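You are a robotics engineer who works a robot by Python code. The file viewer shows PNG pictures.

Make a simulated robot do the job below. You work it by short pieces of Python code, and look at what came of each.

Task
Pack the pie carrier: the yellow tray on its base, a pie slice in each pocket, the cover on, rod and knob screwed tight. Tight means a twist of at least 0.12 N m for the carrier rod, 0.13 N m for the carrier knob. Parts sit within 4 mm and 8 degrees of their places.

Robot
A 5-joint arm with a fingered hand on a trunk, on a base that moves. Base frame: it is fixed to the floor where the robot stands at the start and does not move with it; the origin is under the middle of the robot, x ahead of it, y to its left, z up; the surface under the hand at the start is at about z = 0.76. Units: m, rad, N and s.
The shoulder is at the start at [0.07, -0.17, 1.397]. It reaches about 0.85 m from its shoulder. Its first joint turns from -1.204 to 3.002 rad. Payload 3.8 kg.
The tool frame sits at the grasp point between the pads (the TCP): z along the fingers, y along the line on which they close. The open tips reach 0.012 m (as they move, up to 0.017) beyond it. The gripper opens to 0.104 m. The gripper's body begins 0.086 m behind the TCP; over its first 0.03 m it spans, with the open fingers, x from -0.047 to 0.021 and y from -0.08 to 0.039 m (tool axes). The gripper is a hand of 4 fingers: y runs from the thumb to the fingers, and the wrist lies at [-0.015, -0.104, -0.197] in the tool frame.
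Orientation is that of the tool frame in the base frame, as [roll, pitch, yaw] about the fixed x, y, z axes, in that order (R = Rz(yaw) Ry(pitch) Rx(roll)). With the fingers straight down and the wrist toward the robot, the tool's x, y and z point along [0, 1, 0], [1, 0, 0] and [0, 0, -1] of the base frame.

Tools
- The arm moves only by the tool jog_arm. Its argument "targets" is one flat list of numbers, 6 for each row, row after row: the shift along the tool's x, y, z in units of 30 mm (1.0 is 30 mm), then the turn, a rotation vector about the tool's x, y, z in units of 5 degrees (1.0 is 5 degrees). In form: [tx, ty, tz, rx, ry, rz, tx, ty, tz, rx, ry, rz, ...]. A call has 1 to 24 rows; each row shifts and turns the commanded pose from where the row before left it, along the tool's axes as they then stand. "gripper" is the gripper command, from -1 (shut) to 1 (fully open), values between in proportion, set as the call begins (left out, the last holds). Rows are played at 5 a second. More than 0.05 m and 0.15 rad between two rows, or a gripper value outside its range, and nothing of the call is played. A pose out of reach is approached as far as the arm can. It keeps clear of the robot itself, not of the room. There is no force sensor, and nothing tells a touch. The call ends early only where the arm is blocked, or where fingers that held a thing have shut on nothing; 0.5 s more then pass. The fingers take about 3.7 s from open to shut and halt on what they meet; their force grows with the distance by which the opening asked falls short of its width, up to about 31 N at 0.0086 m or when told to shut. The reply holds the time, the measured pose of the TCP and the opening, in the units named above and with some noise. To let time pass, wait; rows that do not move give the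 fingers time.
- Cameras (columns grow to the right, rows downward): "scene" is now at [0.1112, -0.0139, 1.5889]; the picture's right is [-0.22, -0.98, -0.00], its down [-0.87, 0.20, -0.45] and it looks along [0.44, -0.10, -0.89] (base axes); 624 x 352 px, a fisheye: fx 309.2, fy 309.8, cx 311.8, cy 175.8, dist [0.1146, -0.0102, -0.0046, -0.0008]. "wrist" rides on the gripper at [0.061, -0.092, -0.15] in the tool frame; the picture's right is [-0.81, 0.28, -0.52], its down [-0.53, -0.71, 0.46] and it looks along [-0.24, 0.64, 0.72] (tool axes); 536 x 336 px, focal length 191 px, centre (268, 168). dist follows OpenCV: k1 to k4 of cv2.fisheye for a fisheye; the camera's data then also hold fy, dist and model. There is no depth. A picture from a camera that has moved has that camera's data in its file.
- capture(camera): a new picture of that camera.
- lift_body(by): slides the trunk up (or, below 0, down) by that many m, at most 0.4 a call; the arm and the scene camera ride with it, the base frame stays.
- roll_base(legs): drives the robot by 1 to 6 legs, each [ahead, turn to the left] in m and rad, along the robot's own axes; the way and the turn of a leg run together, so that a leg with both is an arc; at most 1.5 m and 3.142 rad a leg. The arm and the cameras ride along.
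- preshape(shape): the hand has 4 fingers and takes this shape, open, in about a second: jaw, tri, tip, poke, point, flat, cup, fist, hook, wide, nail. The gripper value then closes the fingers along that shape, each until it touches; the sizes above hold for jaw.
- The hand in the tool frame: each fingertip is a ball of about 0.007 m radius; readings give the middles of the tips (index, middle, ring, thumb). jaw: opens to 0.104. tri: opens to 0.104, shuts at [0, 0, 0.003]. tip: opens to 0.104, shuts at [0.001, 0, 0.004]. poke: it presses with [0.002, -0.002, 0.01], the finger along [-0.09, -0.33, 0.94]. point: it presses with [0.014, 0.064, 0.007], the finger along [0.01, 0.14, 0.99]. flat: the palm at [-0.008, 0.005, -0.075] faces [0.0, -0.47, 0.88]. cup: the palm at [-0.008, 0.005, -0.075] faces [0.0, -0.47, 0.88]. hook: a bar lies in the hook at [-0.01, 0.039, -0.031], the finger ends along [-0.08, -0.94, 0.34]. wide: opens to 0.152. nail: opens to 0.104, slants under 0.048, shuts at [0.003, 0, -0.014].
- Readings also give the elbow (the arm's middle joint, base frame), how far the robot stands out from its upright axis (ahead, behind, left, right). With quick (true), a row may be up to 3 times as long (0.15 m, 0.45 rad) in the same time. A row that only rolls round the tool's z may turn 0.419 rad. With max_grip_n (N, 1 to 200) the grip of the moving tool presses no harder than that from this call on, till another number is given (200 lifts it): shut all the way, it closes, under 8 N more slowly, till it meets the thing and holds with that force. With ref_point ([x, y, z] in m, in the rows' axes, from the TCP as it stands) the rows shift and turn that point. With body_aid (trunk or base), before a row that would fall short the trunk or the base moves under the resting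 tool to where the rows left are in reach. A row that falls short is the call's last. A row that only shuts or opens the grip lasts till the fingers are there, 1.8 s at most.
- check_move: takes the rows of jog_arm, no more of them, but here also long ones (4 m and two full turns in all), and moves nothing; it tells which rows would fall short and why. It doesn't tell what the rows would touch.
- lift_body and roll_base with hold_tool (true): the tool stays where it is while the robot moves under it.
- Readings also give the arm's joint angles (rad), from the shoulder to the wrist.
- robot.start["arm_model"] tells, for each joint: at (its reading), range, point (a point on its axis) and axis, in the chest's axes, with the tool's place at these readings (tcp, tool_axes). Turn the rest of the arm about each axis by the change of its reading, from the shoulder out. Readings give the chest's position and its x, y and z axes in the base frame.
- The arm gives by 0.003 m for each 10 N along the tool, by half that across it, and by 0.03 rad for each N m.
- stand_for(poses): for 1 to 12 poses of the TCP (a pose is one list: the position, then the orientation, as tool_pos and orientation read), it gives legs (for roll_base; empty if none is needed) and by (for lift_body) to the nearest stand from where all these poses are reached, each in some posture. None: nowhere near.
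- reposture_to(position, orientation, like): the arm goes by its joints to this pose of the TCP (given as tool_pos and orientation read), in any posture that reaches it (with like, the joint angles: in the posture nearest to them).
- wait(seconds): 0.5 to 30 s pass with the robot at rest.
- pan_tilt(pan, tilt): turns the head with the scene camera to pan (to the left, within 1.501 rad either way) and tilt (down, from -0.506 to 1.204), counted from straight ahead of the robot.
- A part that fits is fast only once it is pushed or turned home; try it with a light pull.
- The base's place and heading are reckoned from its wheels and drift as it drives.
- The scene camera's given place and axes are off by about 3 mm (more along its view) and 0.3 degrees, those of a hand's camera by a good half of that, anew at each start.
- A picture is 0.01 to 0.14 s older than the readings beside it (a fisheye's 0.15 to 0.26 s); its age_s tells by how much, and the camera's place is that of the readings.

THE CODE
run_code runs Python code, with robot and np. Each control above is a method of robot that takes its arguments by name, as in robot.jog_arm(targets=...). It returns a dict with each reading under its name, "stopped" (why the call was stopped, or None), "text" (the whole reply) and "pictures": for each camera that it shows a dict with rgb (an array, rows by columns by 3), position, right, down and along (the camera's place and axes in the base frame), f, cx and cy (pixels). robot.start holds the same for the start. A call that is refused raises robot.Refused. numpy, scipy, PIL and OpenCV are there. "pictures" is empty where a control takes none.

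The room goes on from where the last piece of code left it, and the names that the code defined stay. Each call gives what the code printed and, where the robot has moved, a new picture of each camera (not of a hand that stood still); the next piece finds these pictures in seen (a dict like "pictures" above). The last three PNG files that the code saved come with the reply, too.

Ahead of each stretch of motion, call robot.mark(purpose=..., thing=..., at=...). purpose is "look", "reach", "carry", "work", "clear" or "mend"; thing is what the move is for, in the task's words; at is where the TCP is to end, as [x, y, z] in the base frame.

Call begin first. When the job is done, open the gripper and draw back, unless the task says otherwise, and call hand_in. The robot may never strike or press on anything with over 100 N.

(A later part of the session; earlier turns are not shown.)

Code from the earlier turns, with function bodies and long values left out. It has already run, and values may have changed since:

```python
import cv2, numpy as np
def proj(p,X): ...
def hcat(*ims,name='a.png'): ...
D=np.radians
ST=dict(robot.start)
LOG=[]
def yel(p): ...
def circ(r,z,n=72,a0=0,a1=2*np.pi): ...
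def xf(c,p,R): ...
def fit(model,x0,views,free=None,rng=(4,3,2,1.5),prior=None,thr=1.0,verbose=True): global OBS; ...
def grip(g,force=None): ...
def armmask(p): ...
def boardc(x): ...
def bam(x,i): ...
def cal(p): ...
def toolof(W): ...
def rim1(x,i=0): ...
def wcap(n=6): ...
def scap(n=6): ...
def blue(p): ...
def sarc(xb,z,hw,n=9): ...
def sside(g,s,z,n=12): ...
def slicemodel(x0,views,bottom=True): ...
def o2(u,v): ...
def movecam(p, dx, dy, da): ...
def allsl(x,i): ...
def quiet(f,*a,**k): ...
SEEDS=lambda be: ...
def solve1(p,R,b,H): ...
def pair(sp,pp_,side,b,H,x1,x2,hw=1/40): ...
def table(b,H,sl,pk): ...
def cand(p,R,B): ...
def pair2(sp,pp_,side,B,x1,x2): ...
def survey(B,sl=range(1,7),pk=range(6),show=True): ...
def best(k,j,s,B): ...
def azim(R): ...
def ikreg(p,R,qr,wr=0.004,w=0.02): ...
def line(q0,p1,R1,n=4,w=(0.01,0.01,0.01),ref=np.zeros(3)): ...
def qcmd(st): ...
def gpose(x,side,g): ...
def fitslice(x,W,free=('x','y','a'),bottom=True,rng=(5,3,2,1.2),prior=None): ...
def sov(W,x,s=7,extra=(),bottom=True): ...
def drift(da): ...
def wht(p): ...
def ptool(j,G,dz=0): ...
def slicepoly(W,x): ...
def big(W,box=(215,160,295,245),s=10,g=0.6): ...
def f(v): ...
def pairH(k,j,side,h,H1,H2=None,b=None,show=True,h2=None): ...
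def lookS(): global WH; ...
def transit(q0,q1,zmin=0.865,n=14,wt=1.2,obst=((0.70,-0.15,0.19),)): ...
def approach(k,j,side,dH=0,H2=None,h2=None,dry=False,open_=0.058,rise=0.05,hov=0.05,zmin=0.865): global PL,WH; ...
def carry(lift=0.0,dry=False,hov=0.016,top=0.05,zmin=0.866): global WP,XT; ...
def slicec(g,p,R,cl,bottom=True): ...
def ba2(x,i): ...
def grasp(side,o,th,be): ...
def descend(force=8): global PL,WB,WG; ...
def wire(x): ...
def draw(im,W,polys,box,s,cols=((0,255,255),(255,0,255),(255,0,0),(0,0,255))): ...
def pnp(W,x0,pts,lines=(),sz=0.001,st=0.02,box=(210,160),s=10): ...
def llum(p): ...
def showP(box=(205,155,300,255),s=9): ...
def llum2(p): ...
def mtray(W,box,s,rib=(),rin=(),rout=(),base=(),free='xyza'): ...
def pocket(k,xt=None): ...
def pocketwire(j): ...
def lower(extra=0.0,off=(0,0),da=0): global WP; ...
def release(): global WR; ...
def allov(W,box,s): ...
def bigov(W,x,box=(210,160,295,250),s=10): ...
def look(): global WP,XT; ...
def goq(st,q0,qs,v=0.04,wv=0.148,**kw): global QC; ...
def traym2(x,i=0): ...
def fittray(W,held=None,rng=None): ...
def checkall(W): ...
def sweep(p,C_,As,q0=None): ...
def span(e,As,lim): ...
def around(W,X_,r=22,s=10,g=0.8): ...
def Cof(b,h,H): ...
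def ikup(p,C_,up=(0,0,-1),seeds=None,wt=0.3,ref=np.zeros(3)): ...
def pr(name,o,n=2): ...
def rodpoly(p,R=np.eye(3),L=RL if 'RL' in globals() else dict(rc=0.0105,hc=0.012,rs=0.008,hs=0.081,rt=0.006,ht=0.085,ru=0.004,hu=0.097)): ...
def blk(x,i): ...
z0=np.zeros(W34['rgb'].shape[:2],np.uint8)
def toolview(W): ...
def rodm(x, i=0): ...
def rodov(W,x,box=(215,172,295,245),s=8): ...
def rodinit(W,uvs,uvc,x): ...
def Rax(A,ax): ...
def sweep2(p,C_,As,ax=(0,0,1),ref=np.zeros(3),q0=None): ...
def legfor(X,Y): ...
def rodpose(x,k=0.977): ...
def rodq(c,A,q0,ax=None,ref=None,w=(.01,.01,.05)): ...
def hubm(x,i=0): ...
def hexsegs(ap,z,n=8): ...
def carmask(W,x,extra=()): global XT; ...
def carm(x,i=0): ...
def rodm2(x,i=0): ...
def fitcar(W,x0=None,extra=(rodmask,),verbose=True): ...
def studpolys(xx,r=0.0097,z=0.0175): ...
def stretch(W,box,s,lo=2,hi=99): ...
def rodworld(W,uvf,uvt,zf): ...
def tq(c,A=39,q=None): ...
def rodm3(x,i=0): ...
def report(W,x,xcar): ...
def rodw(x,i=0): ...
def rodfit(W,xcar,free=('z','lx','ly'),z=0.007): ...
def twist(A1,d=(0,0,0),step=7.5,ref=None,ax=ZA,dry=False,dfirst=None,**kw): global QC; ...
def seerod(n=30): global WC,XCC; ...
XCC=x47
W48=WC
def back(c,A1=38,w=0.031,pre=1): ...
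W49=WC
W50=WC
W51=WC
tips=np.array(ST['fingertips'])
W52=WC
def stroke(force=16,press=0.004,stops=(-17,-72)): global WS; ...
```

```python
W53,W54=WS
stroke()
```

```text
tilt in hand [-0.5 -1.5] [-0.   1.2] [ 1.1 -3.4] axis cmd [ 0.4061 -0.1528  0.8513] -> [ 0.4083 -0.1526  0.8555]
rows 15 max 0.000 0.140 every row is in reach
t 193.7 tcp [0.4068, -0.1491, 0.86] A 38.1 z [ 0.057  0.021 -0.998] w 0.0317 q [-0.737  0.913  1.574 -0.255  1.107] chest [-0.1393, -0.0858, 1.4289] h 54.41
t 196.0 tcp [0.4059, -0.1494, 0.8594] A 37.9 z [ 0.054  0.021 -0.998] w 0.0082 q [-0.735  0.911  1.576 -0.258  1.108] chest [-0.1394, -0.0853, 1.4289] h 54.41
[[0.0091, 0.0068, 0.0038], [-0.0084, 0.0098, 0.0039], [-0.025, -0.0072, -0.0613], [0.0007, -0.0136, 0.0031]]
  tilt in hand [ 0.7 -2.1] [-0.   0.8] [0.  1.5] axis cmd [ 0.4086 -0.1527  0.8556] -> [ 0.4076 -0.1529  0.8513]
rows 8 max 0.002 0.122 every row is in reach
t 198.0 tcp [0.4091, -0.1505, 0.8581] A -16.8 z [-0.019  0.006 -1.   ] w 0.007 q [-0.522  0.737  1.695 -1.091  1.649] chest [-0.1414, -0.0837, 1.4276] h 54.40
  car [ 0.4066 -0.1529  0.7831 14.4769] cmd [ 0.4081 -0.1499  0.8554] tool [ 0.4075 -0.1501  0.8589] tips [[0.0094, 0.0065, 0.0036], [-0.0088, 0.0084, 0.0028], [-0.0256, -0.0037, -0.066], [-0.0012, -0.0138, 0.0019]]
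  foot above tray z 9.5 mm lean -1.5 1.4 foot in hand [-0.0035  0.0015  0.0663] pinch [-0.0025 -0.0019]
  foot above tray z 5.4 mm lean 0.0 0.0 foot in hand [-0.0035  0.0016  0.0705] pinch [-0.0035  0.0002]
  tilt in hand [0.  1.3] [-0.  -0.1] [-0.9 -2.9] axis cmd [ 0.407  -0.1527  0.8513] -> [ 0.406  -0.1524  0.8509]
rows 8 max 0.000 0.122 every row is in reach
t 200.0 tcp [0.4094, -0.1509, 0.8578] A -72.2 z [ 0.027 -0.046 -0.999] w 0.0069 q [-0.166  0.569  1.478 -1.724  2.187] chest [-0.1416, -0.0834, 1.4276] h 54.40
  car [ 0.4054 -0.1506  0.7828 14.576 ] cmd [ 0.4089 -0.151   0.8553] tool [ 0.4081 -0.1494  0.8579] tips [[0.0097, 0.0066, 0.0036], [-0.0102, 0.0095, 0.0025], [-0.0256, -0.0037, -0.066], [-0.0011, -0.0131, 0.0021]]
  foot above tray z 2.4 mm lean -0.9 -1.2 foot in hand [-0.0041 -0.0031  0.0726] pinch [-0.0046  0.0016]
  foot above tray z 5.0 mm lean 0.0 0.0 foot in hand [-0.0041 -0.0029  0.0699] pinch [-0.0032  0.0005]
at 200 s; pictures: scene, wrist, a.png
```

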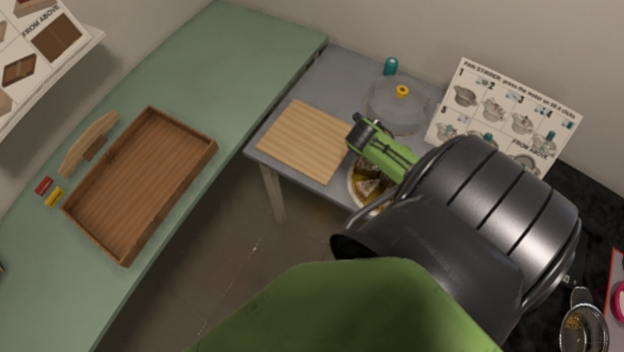

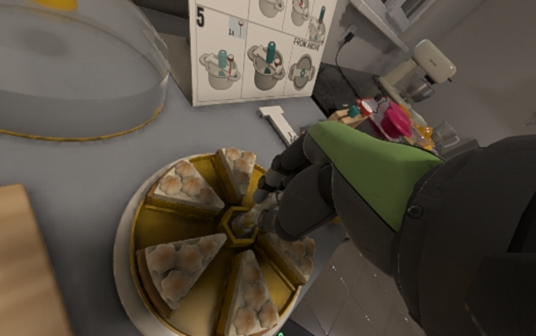

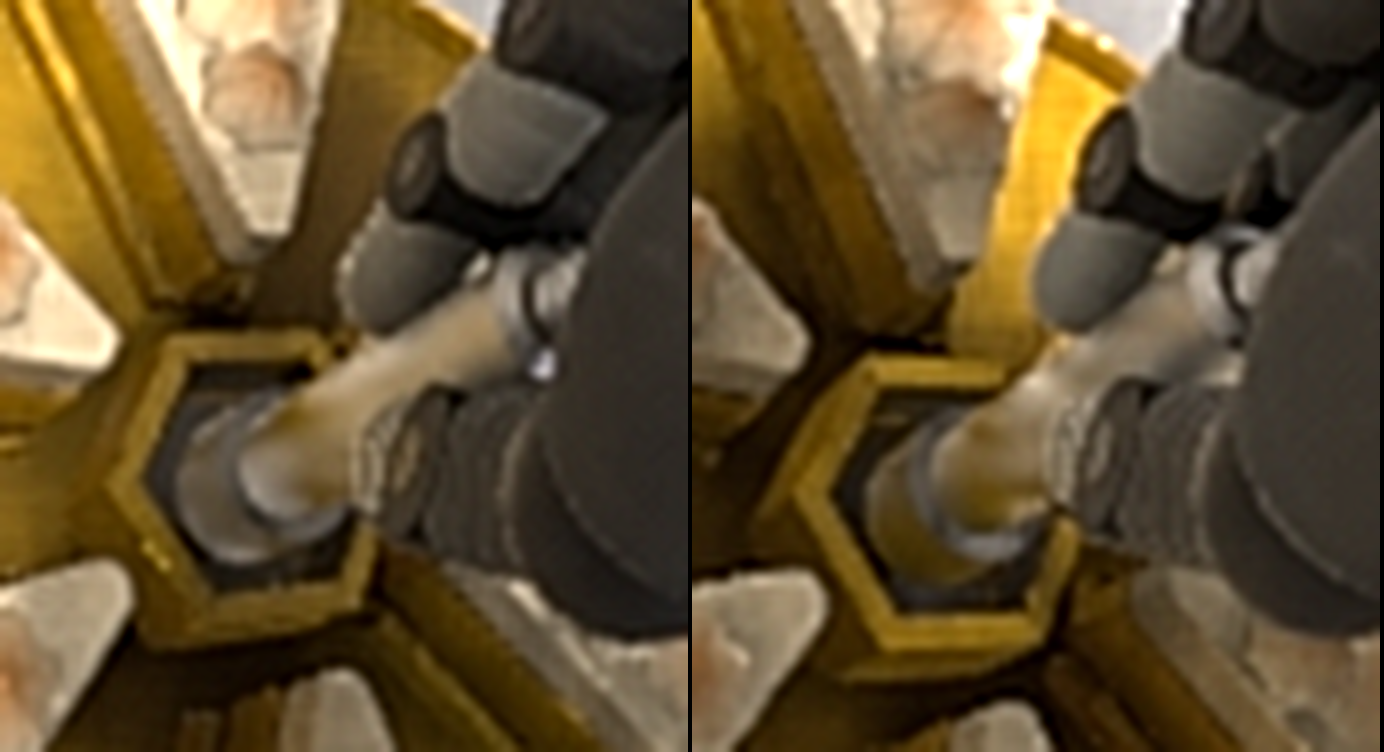

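```python
W55=WS[0]; W56=wcap(40)
def rodf(x,i=0):
    W=x['_W']; c=np.array(W['position']); a=np.arctan2(c[1]-x['y'],c[0]-x['x']); p=np.array([x['x'],x['y'],x['z']])
    return [(*xf(circ(0.0106,x['h1'],30,a-D(70),a+D(70)),p,np.eye(3)),'in',yel),(*xf(circ(0.0106,x['h2'],30,a-D(70),a+D(70)),p,np.eye(3)),'out',yel),(*xf(circ(0.0052,x['h3'],20,a-D(70),a+D(70)),p,np.eye(3)),'valley',llum)]
ims=[]
for W in (W48,W50,W52,W54,W56):
    xx=fitcar(W,XCC,verbose=False)
    r_=fit(rodf,dict(_W=W,x=xx['x'],y=xx['y']-0.0005,z=xx['z'],h1=0.005,h2=0.021,h3=0.098),[dict(W,mask=z0)],free=['h1','h2','h3'],rng=(2,1.5,1),thr=0.5)
    uv=proj(W,[xx['x'],xx['y'],xx['z']+0.017]); M=np.float32([[10,0,170-10*uv[0]],[0,10,190-10*uv[1]]])
    ims.append(np.clip(cv2.warpAffine(W['rgb'].astype(np.float32),M,(340,380),flags=cv2.INTER_CUBIC)*2.6,0,255).astype(np.uint8))
hcat(*ims,name='a.png')
```

```text
h1=0.0047(0.0005)  h2=0.0251(0.0002)  h3=0.0987(0.0001)
  n/rms [(22, 0.6), (29, 0.36), (20, 0.31)]
h1=0.0068(0.0003)  h2=0.0249(0.0002)  h3=0.0985(0.0002)
  n/rms [(15, 0.28), (27, 0.2), (15, 0.32)]
h1=0.0067(0.0004)  h2=0.0243(0.0002)  h3=0.0978(0.0002)
  n/rms [(16, 0.49), (27, 0.24), (17, 0.39)]
h1=0.0030(0.0004)  h2=0.0241(0.0002)  h3=0.0977(0.0002)
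  n/rms [(22, 0.53), (27, 0.33), (17, 0.46)]
h1=0.0021(0.0003)  h2=0.0232(0.0002)  h3=0.0973(0.0002)
  n/rms [(16, 0.44), (25, 0.4), (16, 0.53)]
at 200 s; pictures: a.png
```

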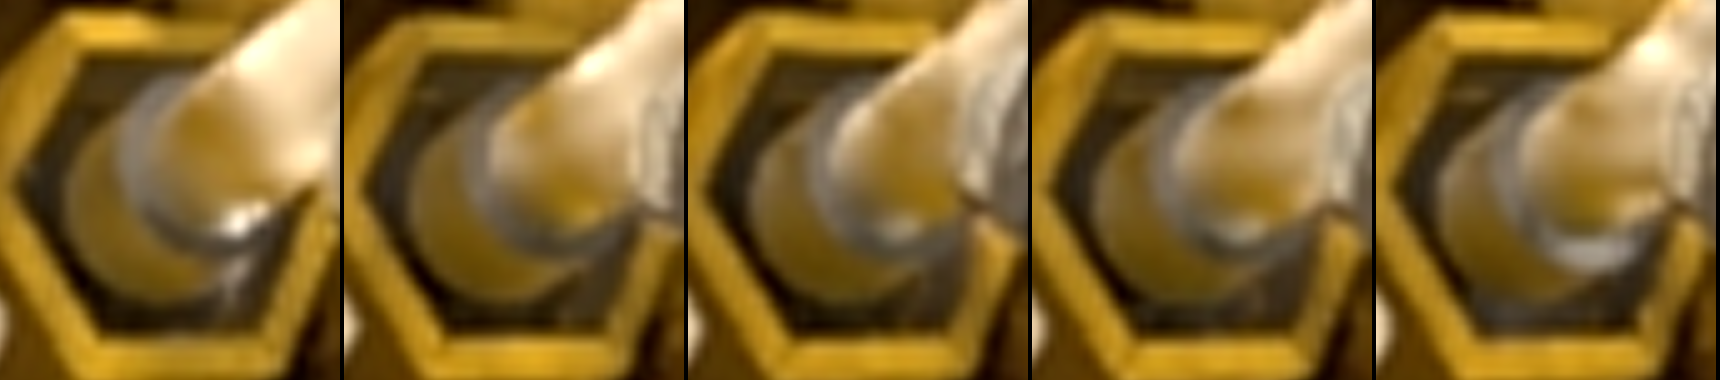

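```python
def rodh(W):
    xx=fitcar(W,XCC,verbose=False)
    fit(rodf,dict(_W=W,x=xx['x'],y=xx['y']-0.0005,z=xx['z'],h1=0.004,h2=0.023,h3=0.097),[dict(W,mask=z0)],free=['h1','h2','h3'],rng=(2,1.5,1),thr=0.5)
stroke(); W57=WS[0]; W58=wcap(30); rodh(W58)
```

```text
tilt in hand [-0.5 -1.7] [0. 1.] [ 1.  -3.3] axis cmd [ 0.4062 -0.1521  0.8512] -> [ 0.4083 -0.1526  0.8555]
rows 15 max 0.001 0.139 every row is in reach
t 204.2 tcp [0.406, -0.1501, 0.8598] A 38.3 z [ 0.053  0.026 -0.998] w 0.0326 q [-0.74   0.916  1.574 -0.246  1.112] chest [-0.14, -0.0845, 1.4288] h 54.41
t 206.3 tcp [0.4058, -0.1497, 0.8597] A 38.0 z [ 0.053  0.026 -0.998] w 0.0085 q [-0.74   0.915  1.574 -0.25   1.115] chest [-0.1401, -0.0842, 1.4288] h 54.41
[[0.0087, 0.008, 0.0039], [-0.0089, 0.0097, 0.0034], [-0.0253, -0.007, -0.0604], [0.0002, -0.0129, 0.0019]]
  tilt in hand [ 0.6 -2. ] [-0.   0.8] [0.  1.4] axis cmd [ 0.408  -0.1528  0.8556] -> [ 0.407  -0.153   0.8513]
rows 8 max 0.002 0.122 every row is in reach
t 208.4 tcp [0.4069, -0.15, 0.8579] A -17.1 z [-0.022  0.003 -1.   ] w 0.0091 q [-0.518  0.735  1.696 -1.101  1.648] chest [-0.1413, -0.0846, 1.4296] h 54.40
  car [ 0.407  -0.1523  0.7825 13.6553] cmd [ 0.4079 -0.1505  0.8551] tool [ 0.4075 -0.1494  0.8584] tips [[0.0092, 0.0072, 0.002], [-0.0099, 0.0092, 0.0028], [-0.0243, -0.0042, -0.0662], [0.0002, -0.0129, 0.0019]]
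  foot above tray z 7.7 mm lean -1.3 0.9 foot in hand [-0.0033  0.0021  0.0683] pinch [-0.0029 -0.0011]
  foot above tray z 4.5 mm lean 0.0 0.0 foot in hand [-0.0033  0.0022  0.0715] pinch [-0.0034  0.0006]
  tilt in hand [0.  1.4] [0. 0.] [-0.8 -2.8] axis cmd [ 0.4069 -0.1534  0.8511] -> [ 0.4059 -0.1531  0.8508]
rows 8 max 0.000 0.122 every row is in reach
t 210.4 tcp [0.4072, -0.1505, 0.8576] A -71.9 z [ 0.026 -0.046 -0.999] w 0.0092 q [-0.168  0.569  1.484 -1.726  2.187] chest [-0.1407, -0.0853, 1.4285] h 54.41
  car [ 0.4049 -0.1508  0.7831 14.8532] cmd [ 0.4085 -0.152   0.8552] tool [ 0.4074 -0.1494  0.8584] tips [[0.0092, 0.0072, 0.002], [-0.0103, 0.0093, 0.0038], [-0.0243, -0.0042, -0.0662], [0.0001, -0.012, 0.0018]]
  foot above tray z 2.4 mm lean -0.7 -1.0 foot in hand [-0.0038 -0.0028  0.0728] pinch [-0.0041  0.0017]
  foot above tray z 4.7 mm lean 0.0 0.0 foot in hand [-0.0037 -0.0027  0.0706] pinch [-0.003   0.0008]
h1=0.0022(0.0003)  h2=0.0237(0.0002)  h3=0.0968(0.0001)
  n/rms [(19, 0.44), (20, 0.26), (18, 0.35)]
at 210 s; pictures: scene, wrist, a.png
```

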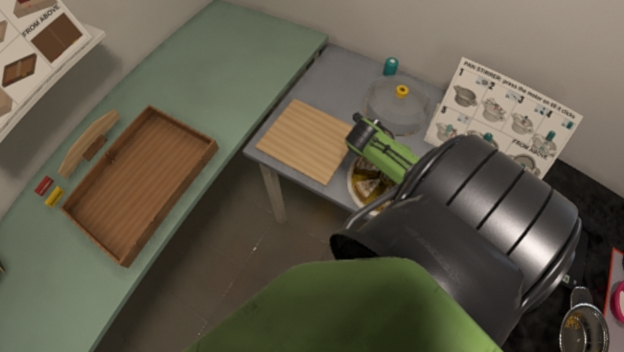

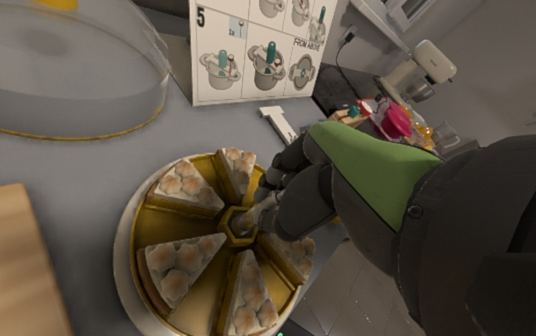

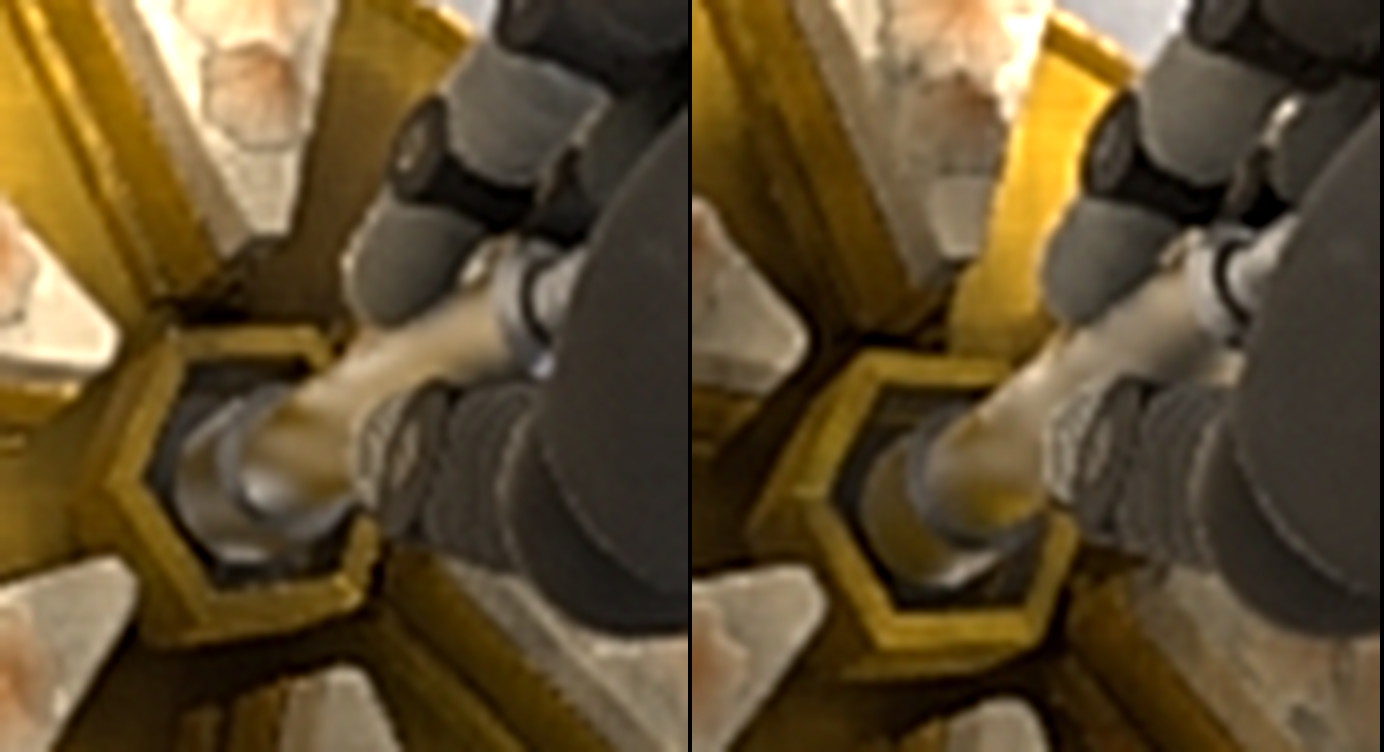

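```python
stroke(force=18); W59=WS[0]; W60=wcap(30); rodh(W60)
```

```text
tilt in hand [-0.5 -1.5] [-0.   1.2] [ 1.  -3.4] axis cmd [ 0.4058 -0.1531  0.8511] -> [ 0.4083 -0.1526  0.8555]
rows 15 max 0.000 0.139 every row is in reach
t 214.7 tcp [0.4065, -0.1497, 0.8601] A 37.8 z [ 0.058  0.017 -0.998] w 0.0319 q [-0.735  0.911  1.576 -0.26   1.105] chest [-0.1394, -0.0844, 1.4283] h 54.41
t 216.6 tcp [0.4066, -0.1494, 0.86] A 37.8 z [ 0.058  0.017 -0.998] w 0.0083 q [-0.733  0.909  1.574 -0.262  1.105] chest [-0.1396, -0.0843, 1.4283] h 54.40
[[0.0089, 0.0076, 0.0042], [-0.0087, 0.009, 0.0037], [-0.0254, -0.0065, -0.0614], [0.0004, -0.0145, 0.0018]]
  tilt in hand [ 0.7 -2. ] [-0.   0.8] [0.  1.4] axis cmd [ 0.4083 -0.1519  0.8555] -> [ 0.4073 -0.1521  0.8512]
rows 8 max 0.002 0.122 every row is in reach
t 218.6 tcp [0.4069, -0.1501, 0.8578] A -17.1 z [-0.022  0.002 -1.   ] w 0.0078 q [-0.518  0.735  1.695 -1.1    1.646] chest [-0.1408, -0.085, 1.4281] h 54.40
  car [ 0.4062 -0.1526  0.7825 14.0414] cmd [ 0.4083 -0.1496  0.8557] tool [ 0.4068 -0.1503  0.8584] tips [[0.0077, 0.0074, 0.0031], [-0.0087, 0.009, 0.0037], [-0.0247, -0.004, -0.0657], [0.0001, -0.0136, 0.0024]]
  foot above tray z -0.0 mm lean 0.6 -2.0 foot in hand [-0.0026  0.0018  0.0759] pinch [-0.005   0.0018]
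  foot above tray z 4.1 mm lean 0.0 0.0 foot in hand [-0.0026  0.0017  0.0718] pinch [-0.0028  0.0003]
  tilt in hand [0.  1.3] [-0. -0.] [-0.8 -2.8] axis cmd [ 0.4072 -0.1524  0.8516] -> [ 0.4062 -0.1522  0.8513]
rows 8 max 0.000 0.122 every row is in reach
t 220.6 tcp [0.4076, -0.1508, 0.858] A -71.7 z [ 0.03  -0.044 -0.999] w 0.0073 q [-0.175  0.571  1.487 -1.719  2.189] chest [-0.1411, -0.0847, 1.4281] h 54.41
  car [ 0.4048 -0.1517  0.7828 14.0512] cmd [ 0.4092 -0.1513  0.8555] tool [ 0.4073 -0.1511  0.858 ] tips [[0.0082, 0.0076, 0.0036], [-0.0087, 0.009, 0.0037], [-0.0247, -0.004, -0.0657], [-0.0001, -0.0125, 0.002]]
  foot above tray z 1.9 mm lean -0.6 -1.2 foot in hand [-0.0038 -0.0033  0.0732] pinch [-0.0039  0.0012]
  foot above tray z 4.4 mm lean 0.0 0.0 foot in hand [-0.0037 -0.0032  0.0707] pinch [-0.0027 -0.    ]
h1=0.0027(0.0003)  h2=0.0231(0.0002)  h3=0.0966(0.0001)
  n/rms [(15, 0.35), (26, 0.28), (20, 0.35)]
at 221 s; pictures: scene, wrist, a.png
```

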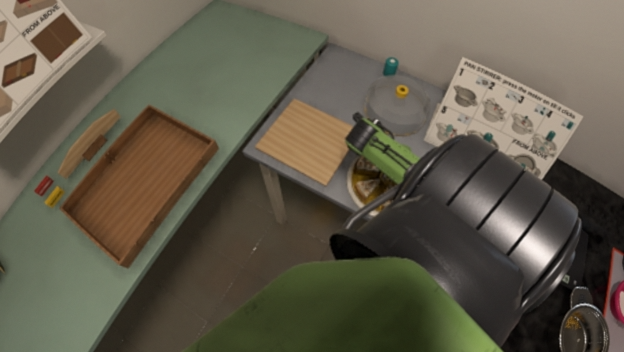

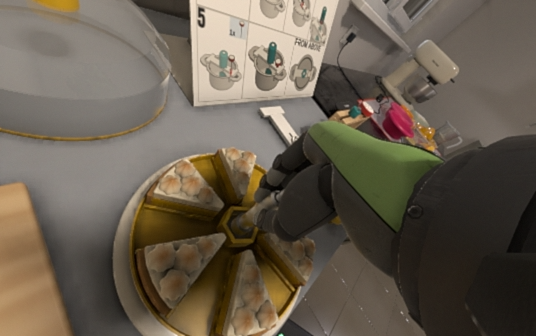

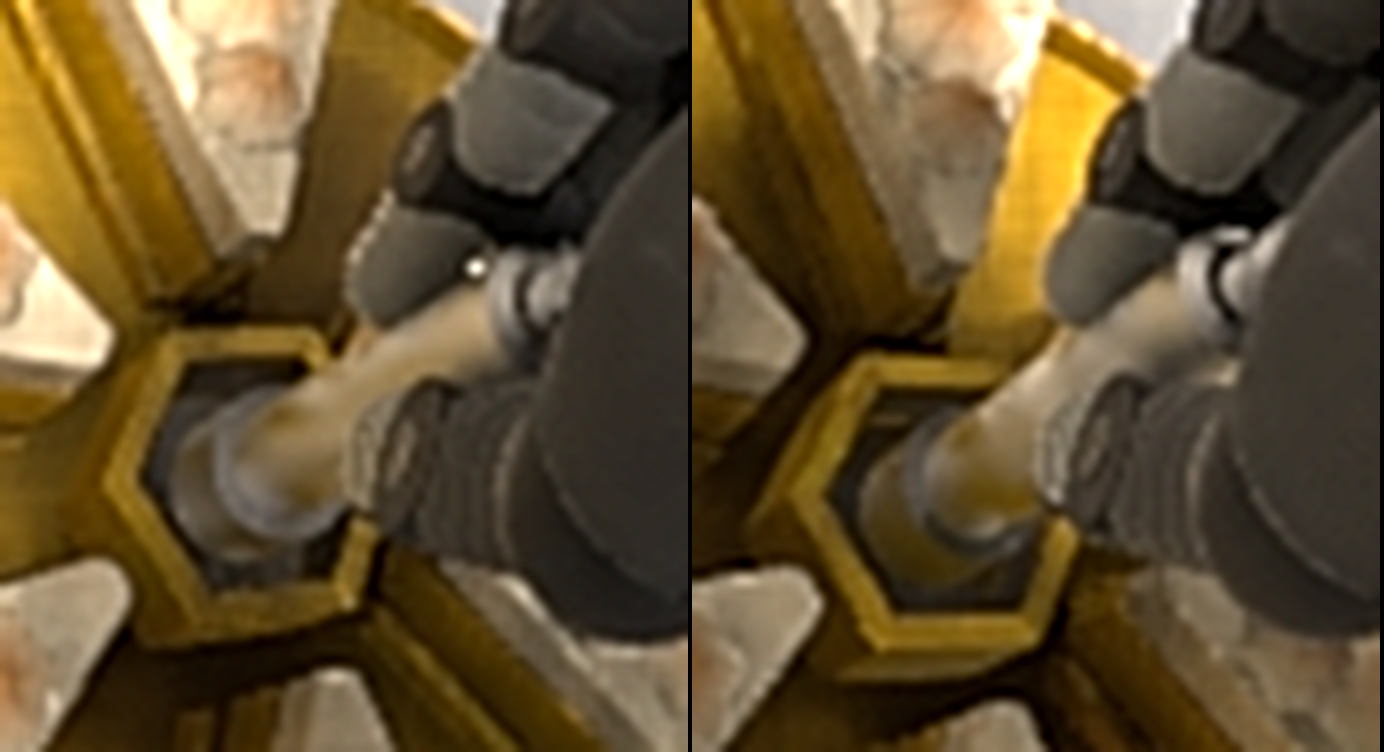

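```python
stroke(force=18); W61=WS[0]; W62=wcap(30); rodh(W62)
```

```text
tilt in hand [-0.5 -1.6] [-0.   1.1] [ 1.  -3.4] axis cmd [ 0.4064 -0.1523  0.8514] -> [ 0.4083 -0.1525  0.8555]
rows 15 max 0.000 0.139 every row is in reach
t 224.9 tcp [0.4062, -0.1502, 0.8598] A 37.8 z [ 0.057  0.017 -0.998] w 0.0322 q [-0.735  0.911  1.576 -0.26   1.105] chest [-0.1403, -0.0849, 1.4289] h 54.41
t 226.8 tcp [0.4064, -0.1502, 0.8593] A 37.7 z [ 0.055  0.018 -0.998] w 0.0083 q [-0.733  0.909  1.574 -0.26   1.107] chest [-0.1403, -0.0847, 1.4289] h 54.41
[[0.0085, 0.0092, 0.005], [-0.0082, 0.0094, 0.0041], [-0.0252, -0.0068, -0.0603], [0.0004, -0.0135, 0.0028]]
  tilt in hand [ 0.6 -2.1] [-0.   0.8] [0.  1.4] axis cmd [ 0.4083 -0.1526  0.8557] -> [ 0.4073 -0.1528  0.8514]
rows 8 max 0.002 0.122 every row is in reach
t 228.8 tcp [0.4072, -0.1502, 0.8582] A -16.8 z [-0.02   0.003 -1.   ] w 0.0075 q [-0.518  0.735  1.695 -1.098  1.646] chest [-0.1393, -0.0842, 1.428] h 54.40
  car [ 0.4067 -0.153   0.7819 14.0607] cmd [ 0.4084 -0.1496  0.8554] tool [ 0.4075 -0.1503  0.8572] tips [[0.0074, 0.0078, 0.0037], [-0.0106, 0.0076, 0.004], [-0.0251, -0.004, -0.0665], [-0.0011, -0.0126, 0.0017]]
  foot above tray z -1.2 mm lean 1.2 -2.2 foot in hand [-0.0031  0.0019  0.0765] pinch [-0.0055  0.0026]
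  foot above tray z 3.8 mm lean 0.0 0.0 foot in hand [-0.0031  0.0018  0.0715] pinch [-0.0033  0.0002]
  tilt in hand [0.  1.4] [-0. -0.] [-0.8 -2.8] axis cmd [ 0.4075 -0.1524  0.8514] -> [ 0.4065 -0.1522  0.8511]
rows 8 max 0.000 0.122 every row is in reach
t 230.8 tcp [0.4092, -0.1492, 0.8578] A -72.0 z [ 0.032 -0.041 -0.999] w 0.008 q [-0.169  0.567  1.484 -1.719  2.192] chest [-0.1396, -0.0843, 1.428] h 54.41
  car [ 0.4057 -0.1513  0.7838 14.0596] cmd [ 0.409  -0.1515  0.8552] tool [ 0.4082 -0.1498  0.8582] tips [[0.0085, 0.0079, 0.003], [-0.0098, 0.009, 0.0032], [-0.0251, -0.004, -0.0665], [-0.0018, -0.0123, 0.0018]]
  foot above tray z 1.0 mm lean -0.6 -1.5 foot in hand [-0.0043 -0.0023  0.0733] pinch [-0.0043  0.0024]
  foot above tray z 3.8 mm lean 0.0 0.0 foot in hand [-0.0043 -0.0022  0.0705] pinch [-0.003   0.0009]
h1=0.0027(0.0003)  h2=0.0227(0.0002)  h3=0.0961(0.0001)
  n/rms [(13, 0.43), (27, 0.33), (20, 0.32)]
at 231 s; pictures: scene, wrist, a.png
```

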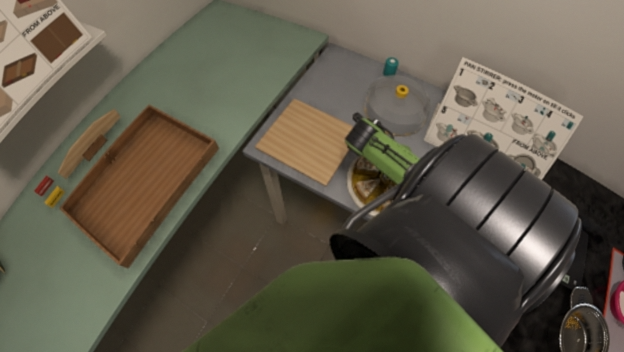

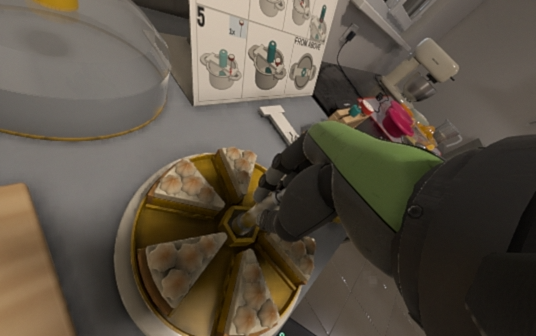

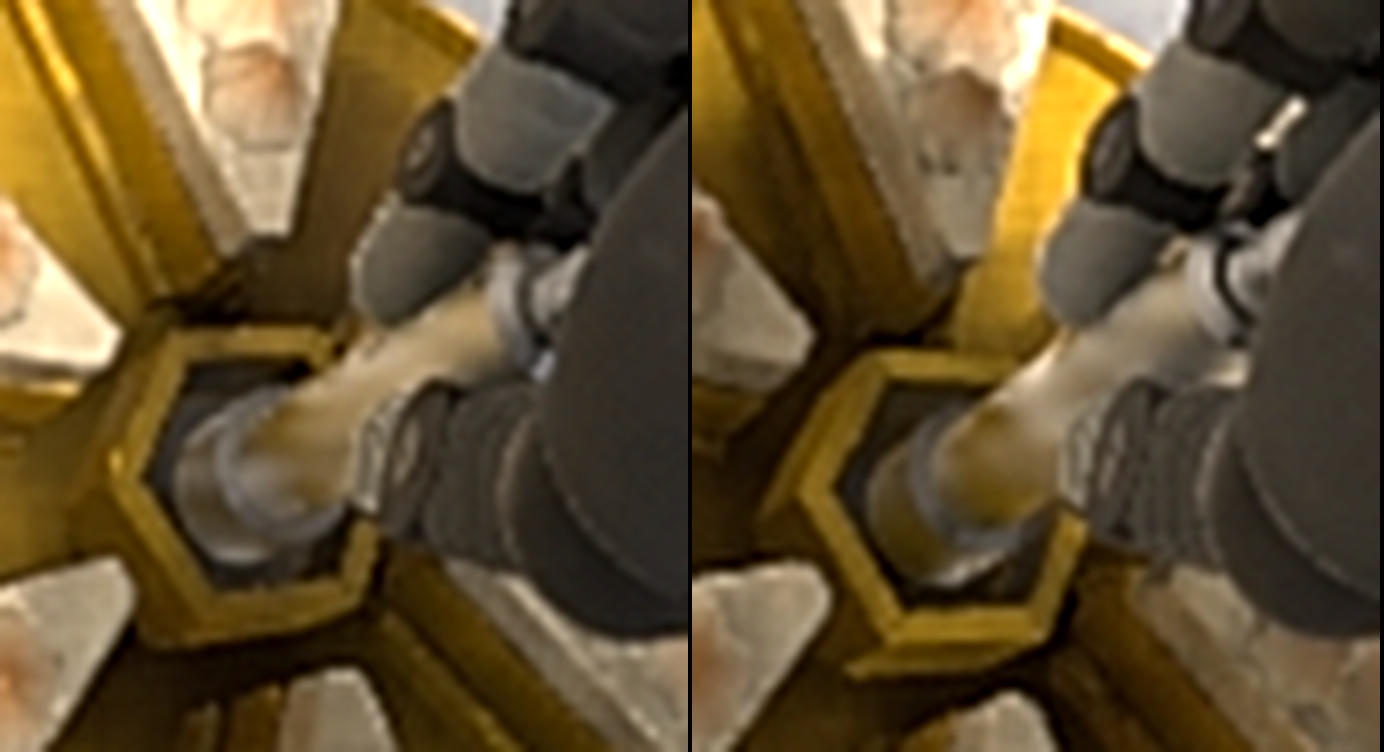

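```python
def stroke(force=16,press=0.004,stops=(-17,-72),a0=14.3):
    global WS
    back([0.4083,-0.1526,0.8555]); grip(-1,force); WS=[wcap(12)]
    for i,A in enumerate(stops):
        twist(A,dfirst=(0,-0.0005,-press) if i==0 else None,d=np.array((-0.002,0.0005,-0.0006))/len(stops),step=7)
        seerod(12); WS.append(WC); t=np.array(ST['fingertips'])
        if abs(XCC['a']-a0)>3 or t[3,0]<-0.0025: break
    hcat(*[stretch(W,(210,162,296,256),6) for W in WS],name='a.png')
stroke(force=24,press=0.005,stops=(-10,-72)); W63=WS[1]; W64=wcap(30); rodh(W64)
```

```text
tilt in hand [-0.5 -1.6] [0.  1.2] [ 1.  -3.2] axis cmd [ 0.4063 -0.1526  0.8512] -> [ 0.4083 -0.1526  0.8555]
rows 15 max 0.000 0.139 every row is in reach
t 235.2 tcp [0.4059, -0.1499, 0.8597] A 38.1 z [ 0.055  0.019 -0.998] w 0.031 q [-0.737  0.911  1.576 -0.258  1.107] chest [-0.1394, -0.0844, 1.4289] h 54.41
t 237.1 tcp [0.4056, -0.1499, 0.8595] A 37.9 z [ 0.055  0.018 -0.998] w 0.0078 q [-0.737  0.911  1.576 -0.258  1.107] chest [-0.1396, -0.0846, 1.4289] h 54.40
[[0.0089, 0.0085, 0.0037], [-0.0081, 0.01, 0.0044], [-0.0246, -0.0067, -0.06], [0.0004, -0.0119, 0.0027]]
  tilt in hand [ 0.6 -2. ] [-0.   0.5] [-0.   1.5] axis cmd [ 0.4077 -0.1527  0.8558] -> [ 0.4067 -0.153   0.8505]
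rows 7 max 0.003 0.121 every row is in reach
t 238.9 tcp [0.4037, -0.1539, 0.8577] A -9.9 z [-0.023 -0.003 -1.   ] w 0.0065 q [-0.56   0.759  1.695 -0.998  1.578] chest [-0.1434, -0.0864, 1.4296] h 54.36
  car [ 0.4072 -0.152   0.7826 14.682 ] cmd [ 0.4078 -0.1498  0.8543] tool [ 0.4042 -0.1531  0.8569] tips [[0.0108, 0.0096, 0.0033], [-0.0092, 0.0071, 0.0026], [-0.0248, -0.0043, -0.0665], [0.0028, -0.011, 0.0024]]
  foot above tray z -2.8 mm lean 1.9 -2.3 foot in hand [0.0016 0.0046 0.077 ] pinch [-0.0014  0.0058]
  foot above tray z 3.3 mm lean 0.0 0.0 foot in hand [0.0016 0.0045 0.0709] pinch [0.0011 0.003 ]
  tilt in hand [-0.   1.4] [0.1 0.8] [-0.7 -2.5] axis cmd [ 0.4071 -0.1527  0.8502] -> [ 0.4061 -0.1524  0.8498]
rows 9 max 0.000 0.122 every row is in reach
t 241.1 tcp [0.4031, -0.1502, 0.857] A -71.6 z [ 0.024 -0.042 -0.999] w 0.0067 q [-0.173  0.564  1.484 -1.721  2.183] chest [-0.1443, -0.0833, 1.4284] h 54.42
  car [ 0.4047 -0.1522  0.784  13.4982] cmd [ 0.4085 -0.1512  0.8543] tool [ 0.4025 -0.1505  0.8577] tips [[0.0108, 0.0104, 0.0041], [-0.0088, 0.0064, 0.0023], [-0.0248, -0.0043, -0.0665], [0.0029, -0.0091, 0.0019]]
  foot above tray z 0.3 mm lean -0.5 -1.9 foot in hand [ 0.0009 -0.0006  0.0734] pinch [0.0001 0.0046]
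  foot above tray z 3.7 mm lean 0.0 0.0 foot in hand [ 0.0009 -0.0005  0.0701] pinch [0.0014 0.0026]
h1=0.0029(0.0003)  h2=0.0220(0.0002)  h3=0.0958(0.0001)
  n/rms [(16, 0.33), (27, 0.32), (20, 0.21)]
at 241 s; pictures: scene, wrist, a.png
```

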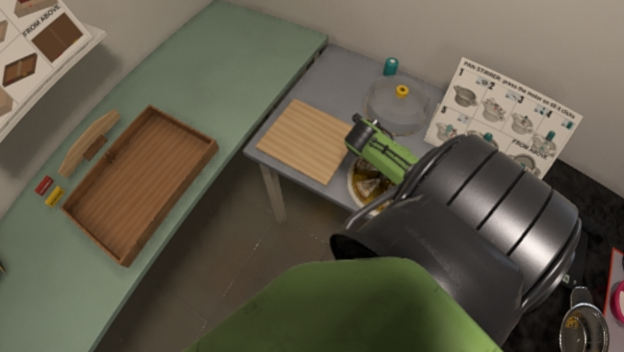

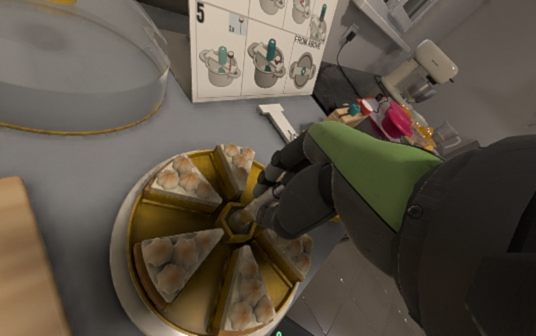

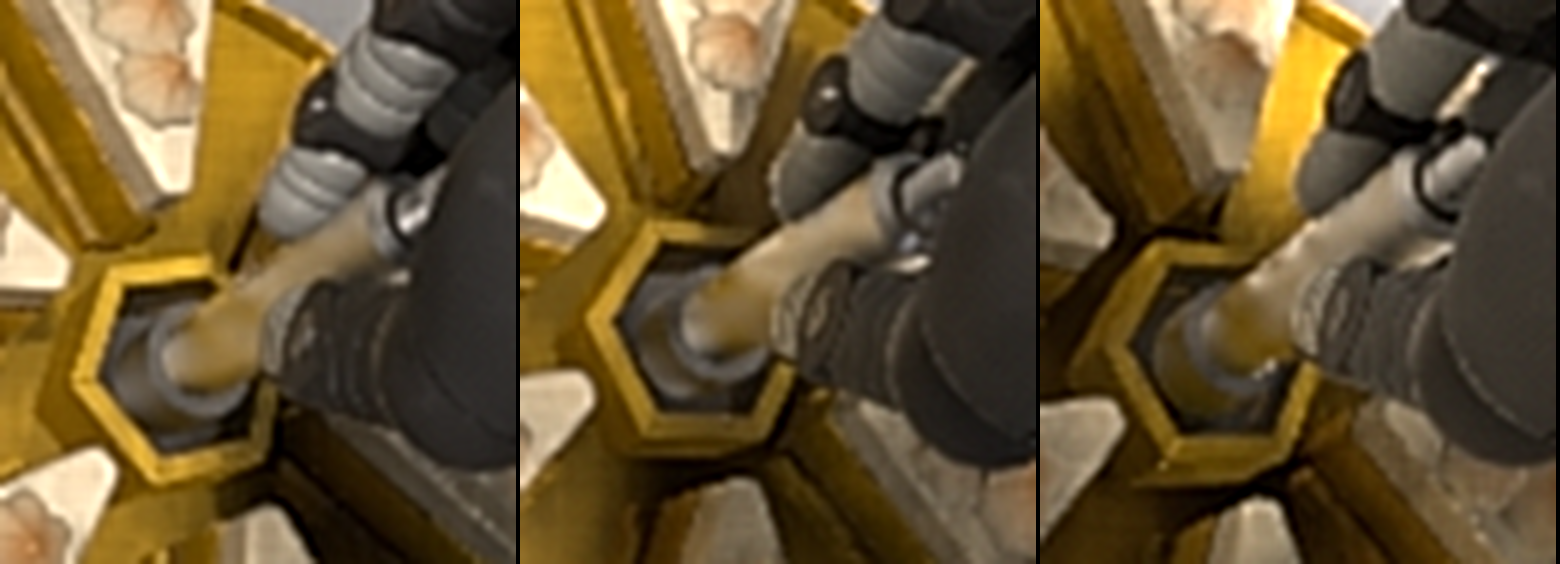

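```python
for L in LOG[-6:]: print(L.get('robot x, y, heading'),L['chest position'],L['chest axes'][2])
PIN=np.array([-0.0037,0.0,0.004])
stroke(force=18,press=0.004,stops=(-17,-72)); W65=WS[1]; W66=wcap(30); rodh(W66)
```

```text
[-0.1384, -0.0838, 0.946] [-0.1393, -0.0842, 1.428] [-0.0004, -0.0001, 1.0]
[-0.1384, -0.0838, 0.946] [-0.1396, -0.0843, 1.428] [-0.0006, -0.0002, 1.0]
[-0.1384, -0.0838, 0.946] [-0.1394, -0.0844, 1.4289] [0.0002, -0.0001, 1.0]
[-0.1384, -0.0838, 0.946] [-0.1396, -0.0846, 1.4289] [0.0001, -0.0002, 1.0]
[-0.1385, -0.0839, 0.946] [-0.1434, -0.0864, 1.4296] [-0.0018, -0.0015, 1.0]
[-0.1384, -0.0838, 0.946] [-0.1443, -0.0833, 1.4284] [-0.0024, 0.0002, 1.0]
  tilt in hand [-0.5 -1.6] [-0.  1.] [ 1.2 -3.7] axis cmd [ 0.405  -0.1521  0.8499] -> [ 0.4082 -0.1523  0.8552]
rows 15 max 0.001 0.139 every row is in reach
t 245.4 tcp [0.4065, -0.1496, 0.8593] A 38.1 z [ 0.06   0.018 -0.998] w 0.0305 q [-0.731  0.906  1.573 -0.258  1.098] chest [-0.1408, -0.0853, 1.4288] h 54.41
t 247.3 tcp [0.4068, -0.1491, 0.8592] A 37.9 z [ 0.058  0.019 -0.998] w 0.0066 q [-0.73   0.904  1.573 -0.26   1.1  ] chest [-0.1407, -0.0851, 1.4288] h 54.41
[[0.0091, 0.0066, 0.0031], [-0.0078, 0.0093, 0.0035], [-0.0246, -0.0064, -0.0611], [0.0003, -0.0139, 0.0032]]
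  tilt in hand [ 0.7 -2.2] [-0.   0.7] [0.  1.4] axis cmd [ 0.4086 -0.1524  0.8552] -> [ 0.4076 -0.1526  0.8509]
rows 8 max 0.002 0.122 every row is in reach
t 249.4 tcp [0.4093, -0.1482, 0.858] A -16.9 z [-0.019  0.009 -1.   ] w 0.0062 q [-0.517  0.735  1.691 -1.091  1.649] chest [-0.1411, -0.0846, 1.4285] h 54.40
  car [ 0.4067 -0.1518  0.783  14.5113] cmd [ 0.4089 -0.1486  0.8553] tool [ 0.4083 -0.1487  0.8578] tips [[0.0099, 0.0041, 0.0035], [-0.0103, 0.0088, 0.0036], [-0.0251, -0.0049, -0.066], [-0.0017, -0.0148, 0.0016]]
  foot above tray z 2.8 mm lean -0.3 -0.4 foot in hand [-0.0041  0.0012  0.072 ] pinch [-0.0044 -0.0005]
  foot above tray z 3.2 mm lean 0.0 0.0 foot in hand [-0.0041  0.0012  0.0717] pinch [-0.0039 -0.0004]
  tilt in hand [0.  1.4] [0. 0.] [-0.8 -2.8] axis cmd [ 0.4077 -0.1521  0.8513] -> [ 0.4067 -0.1519  0.851 ]
rows 8 max 0.000 0.122 every row is in reach
t 251.4 tcp [0.4083, -0.15, 0.8588] A -72.1 z [ 0.03  -0.041 -0.999] w 0.0055 q [-0.168  0.569  1.477 -1.714  2.19 ] chest [-0.141, -0.0843, 1.4292] h 54.41
  car [ 0.4054 -0.1501  0.783  13.8771] cmd [ 0.4099 -0.1511  0.8555] tool [ 0.409  -0.149   0.8572] tips [[0.0099, 0.0041, 0.0035], [-0.0103, 0.0088, 0.0036], [-0.0251, -0.0049, -0.066], [-0.0012, -0.0127, 0.0019]]
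  foot above tray z 0.7 mm lean -0.7 -1.3 foot in hand [-0.0053 -0.003   0.0734] pinch [-0.0054  0.0015]
  foot above tray z 3.4 mm lean 0.0 0.0 foot in hand [-0.0053 -0.0029  0.0707] pinch [-0.004   0.0003]
h1=0.0026(0.0003)  h2=0.0220(0.0002)  h3=0.0955(0.0002)
  n/rms [(14, 0.25), (25, 0.24), (16, 0.36)]
at 251 s; pictures: scene, wrist, a.png
```

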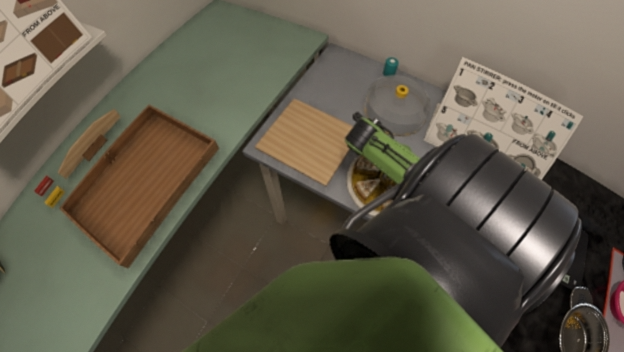

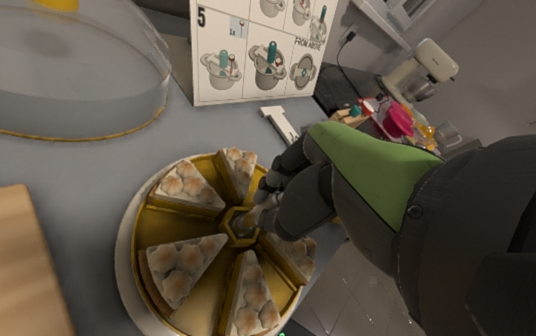

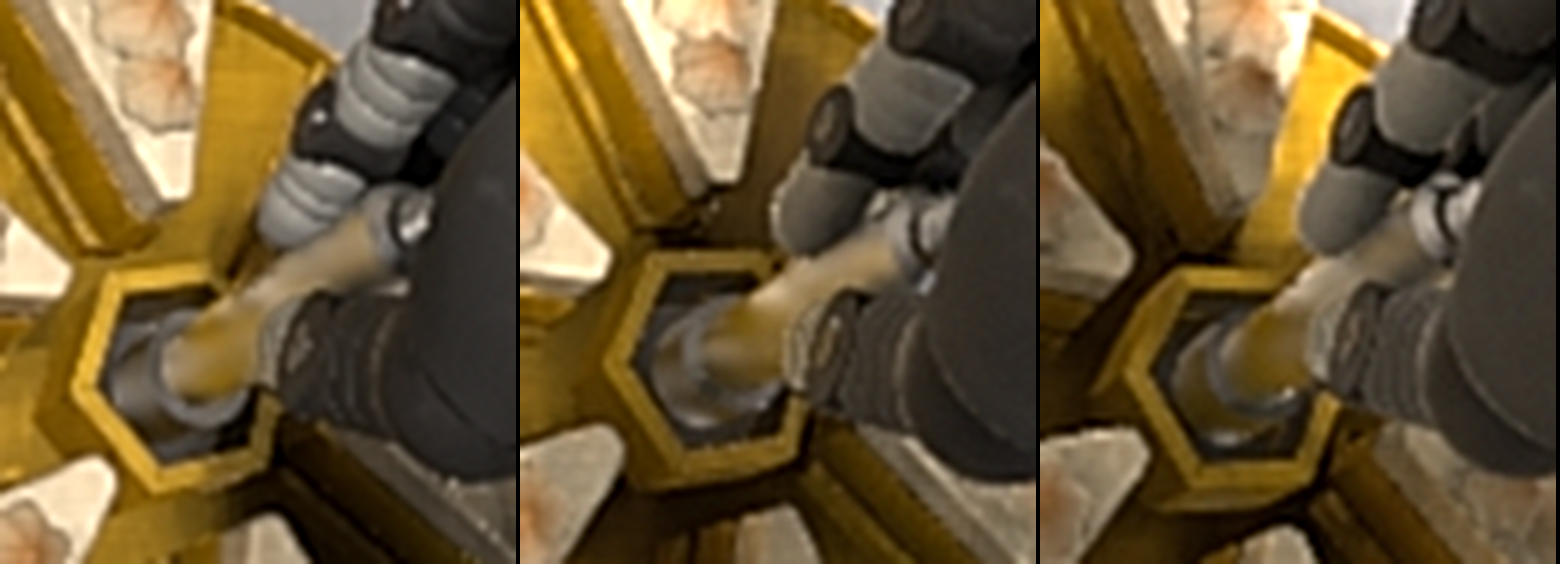

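```python
PIN=np.array([-0.0033,0.0,0.004])
stroke(force=18,press=0.004,stops=(-72,)); W67=wcap(30); rodh(W67)
```

```text
tilt in hand [-0.5 -1.5] [-0.   1.1] [ 1.1 -3.4] axis cmd [ 0.4068 -0.1523  0.8514] -> [ 0.4083 -0.1526  0.8555]
rows 15 max 0.001 0.139 every row is in reach
t 255.6 tcp [0.4056, -0.1499, 0.8589] A 38.1 z [ 0.058  0.015 -0.998] w 0.0313 q [-0.733  0.908  1.574 -0.26   1.098] chest [-0.1392, -0.0847, 1.4282] h 54.41
t 257.3 tcp [0.4053, -0.1492, 0.8593] A 37.8 z [ 0.058  0.019 -0.998] w 0.0032 q [-0.733  0.906  1.576 -0.26   1.101] chest [-0.1397, -0.0846, 1.4282] h 54.41
[[0.0109, 0.0028, 0.0044], [-0.0083, 0.0112, 0.0037], [-0.0262, -0.0069, -0.0607], [0.0002, -0.0116, 0.0032]]
  tilt in hand [ 0.6 -2. ] [0.  1.4] [-0.8 -2.8] axis cmd [ 0.4083 -0.1521  0.8554] -> [ 0.4063 -0.1521  0.8508]
rows 16 max 0.002 0.122 every row is in reach
t 260.9 tcp [0.4106, -0.1494, 0.8588] A -71.7 z [ 0.029 -0.043 -0.999] w 0.0026 q [-0.164  0.569  1.477 -1.719  2.185] chest [-0.1404, -0.0834, 1.4289] h 54.40
  car [ 0.4065 -0.1502  0.7827 14.8115] cmd [ 0.4096 -0.1512  0.8553] tool [ 0.4104 -0.1477  0.8575] tips [[0.0092, 0.0013, 0.0029], [-0.0096, 0.0124, 0.004], [-0.0253, -0.0045, -0.0655], [-0.0019, -0.0122, 0.0028]]
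  foot above tray z 2.7 mm lean -0.5 -0.0 foot in hand [-0.0057 -0.0018  0.072 ] pinch [-0.0054  0.0012]
  foot above tray z 3.4 mm lean 0.0 0.0 foot in hand [-0.0057 -0.0018  0.0714] pinch [-0.0048  0.0014]
h1=0.0030(0.0003)  h2=0.0216(0.0002)  h3=0.0954(0.0001)
  n/rms [(12, 0.34), (21, 0.32), (17, 0.34)]
at 261 s; pictures: scene, wrist, a.png
```

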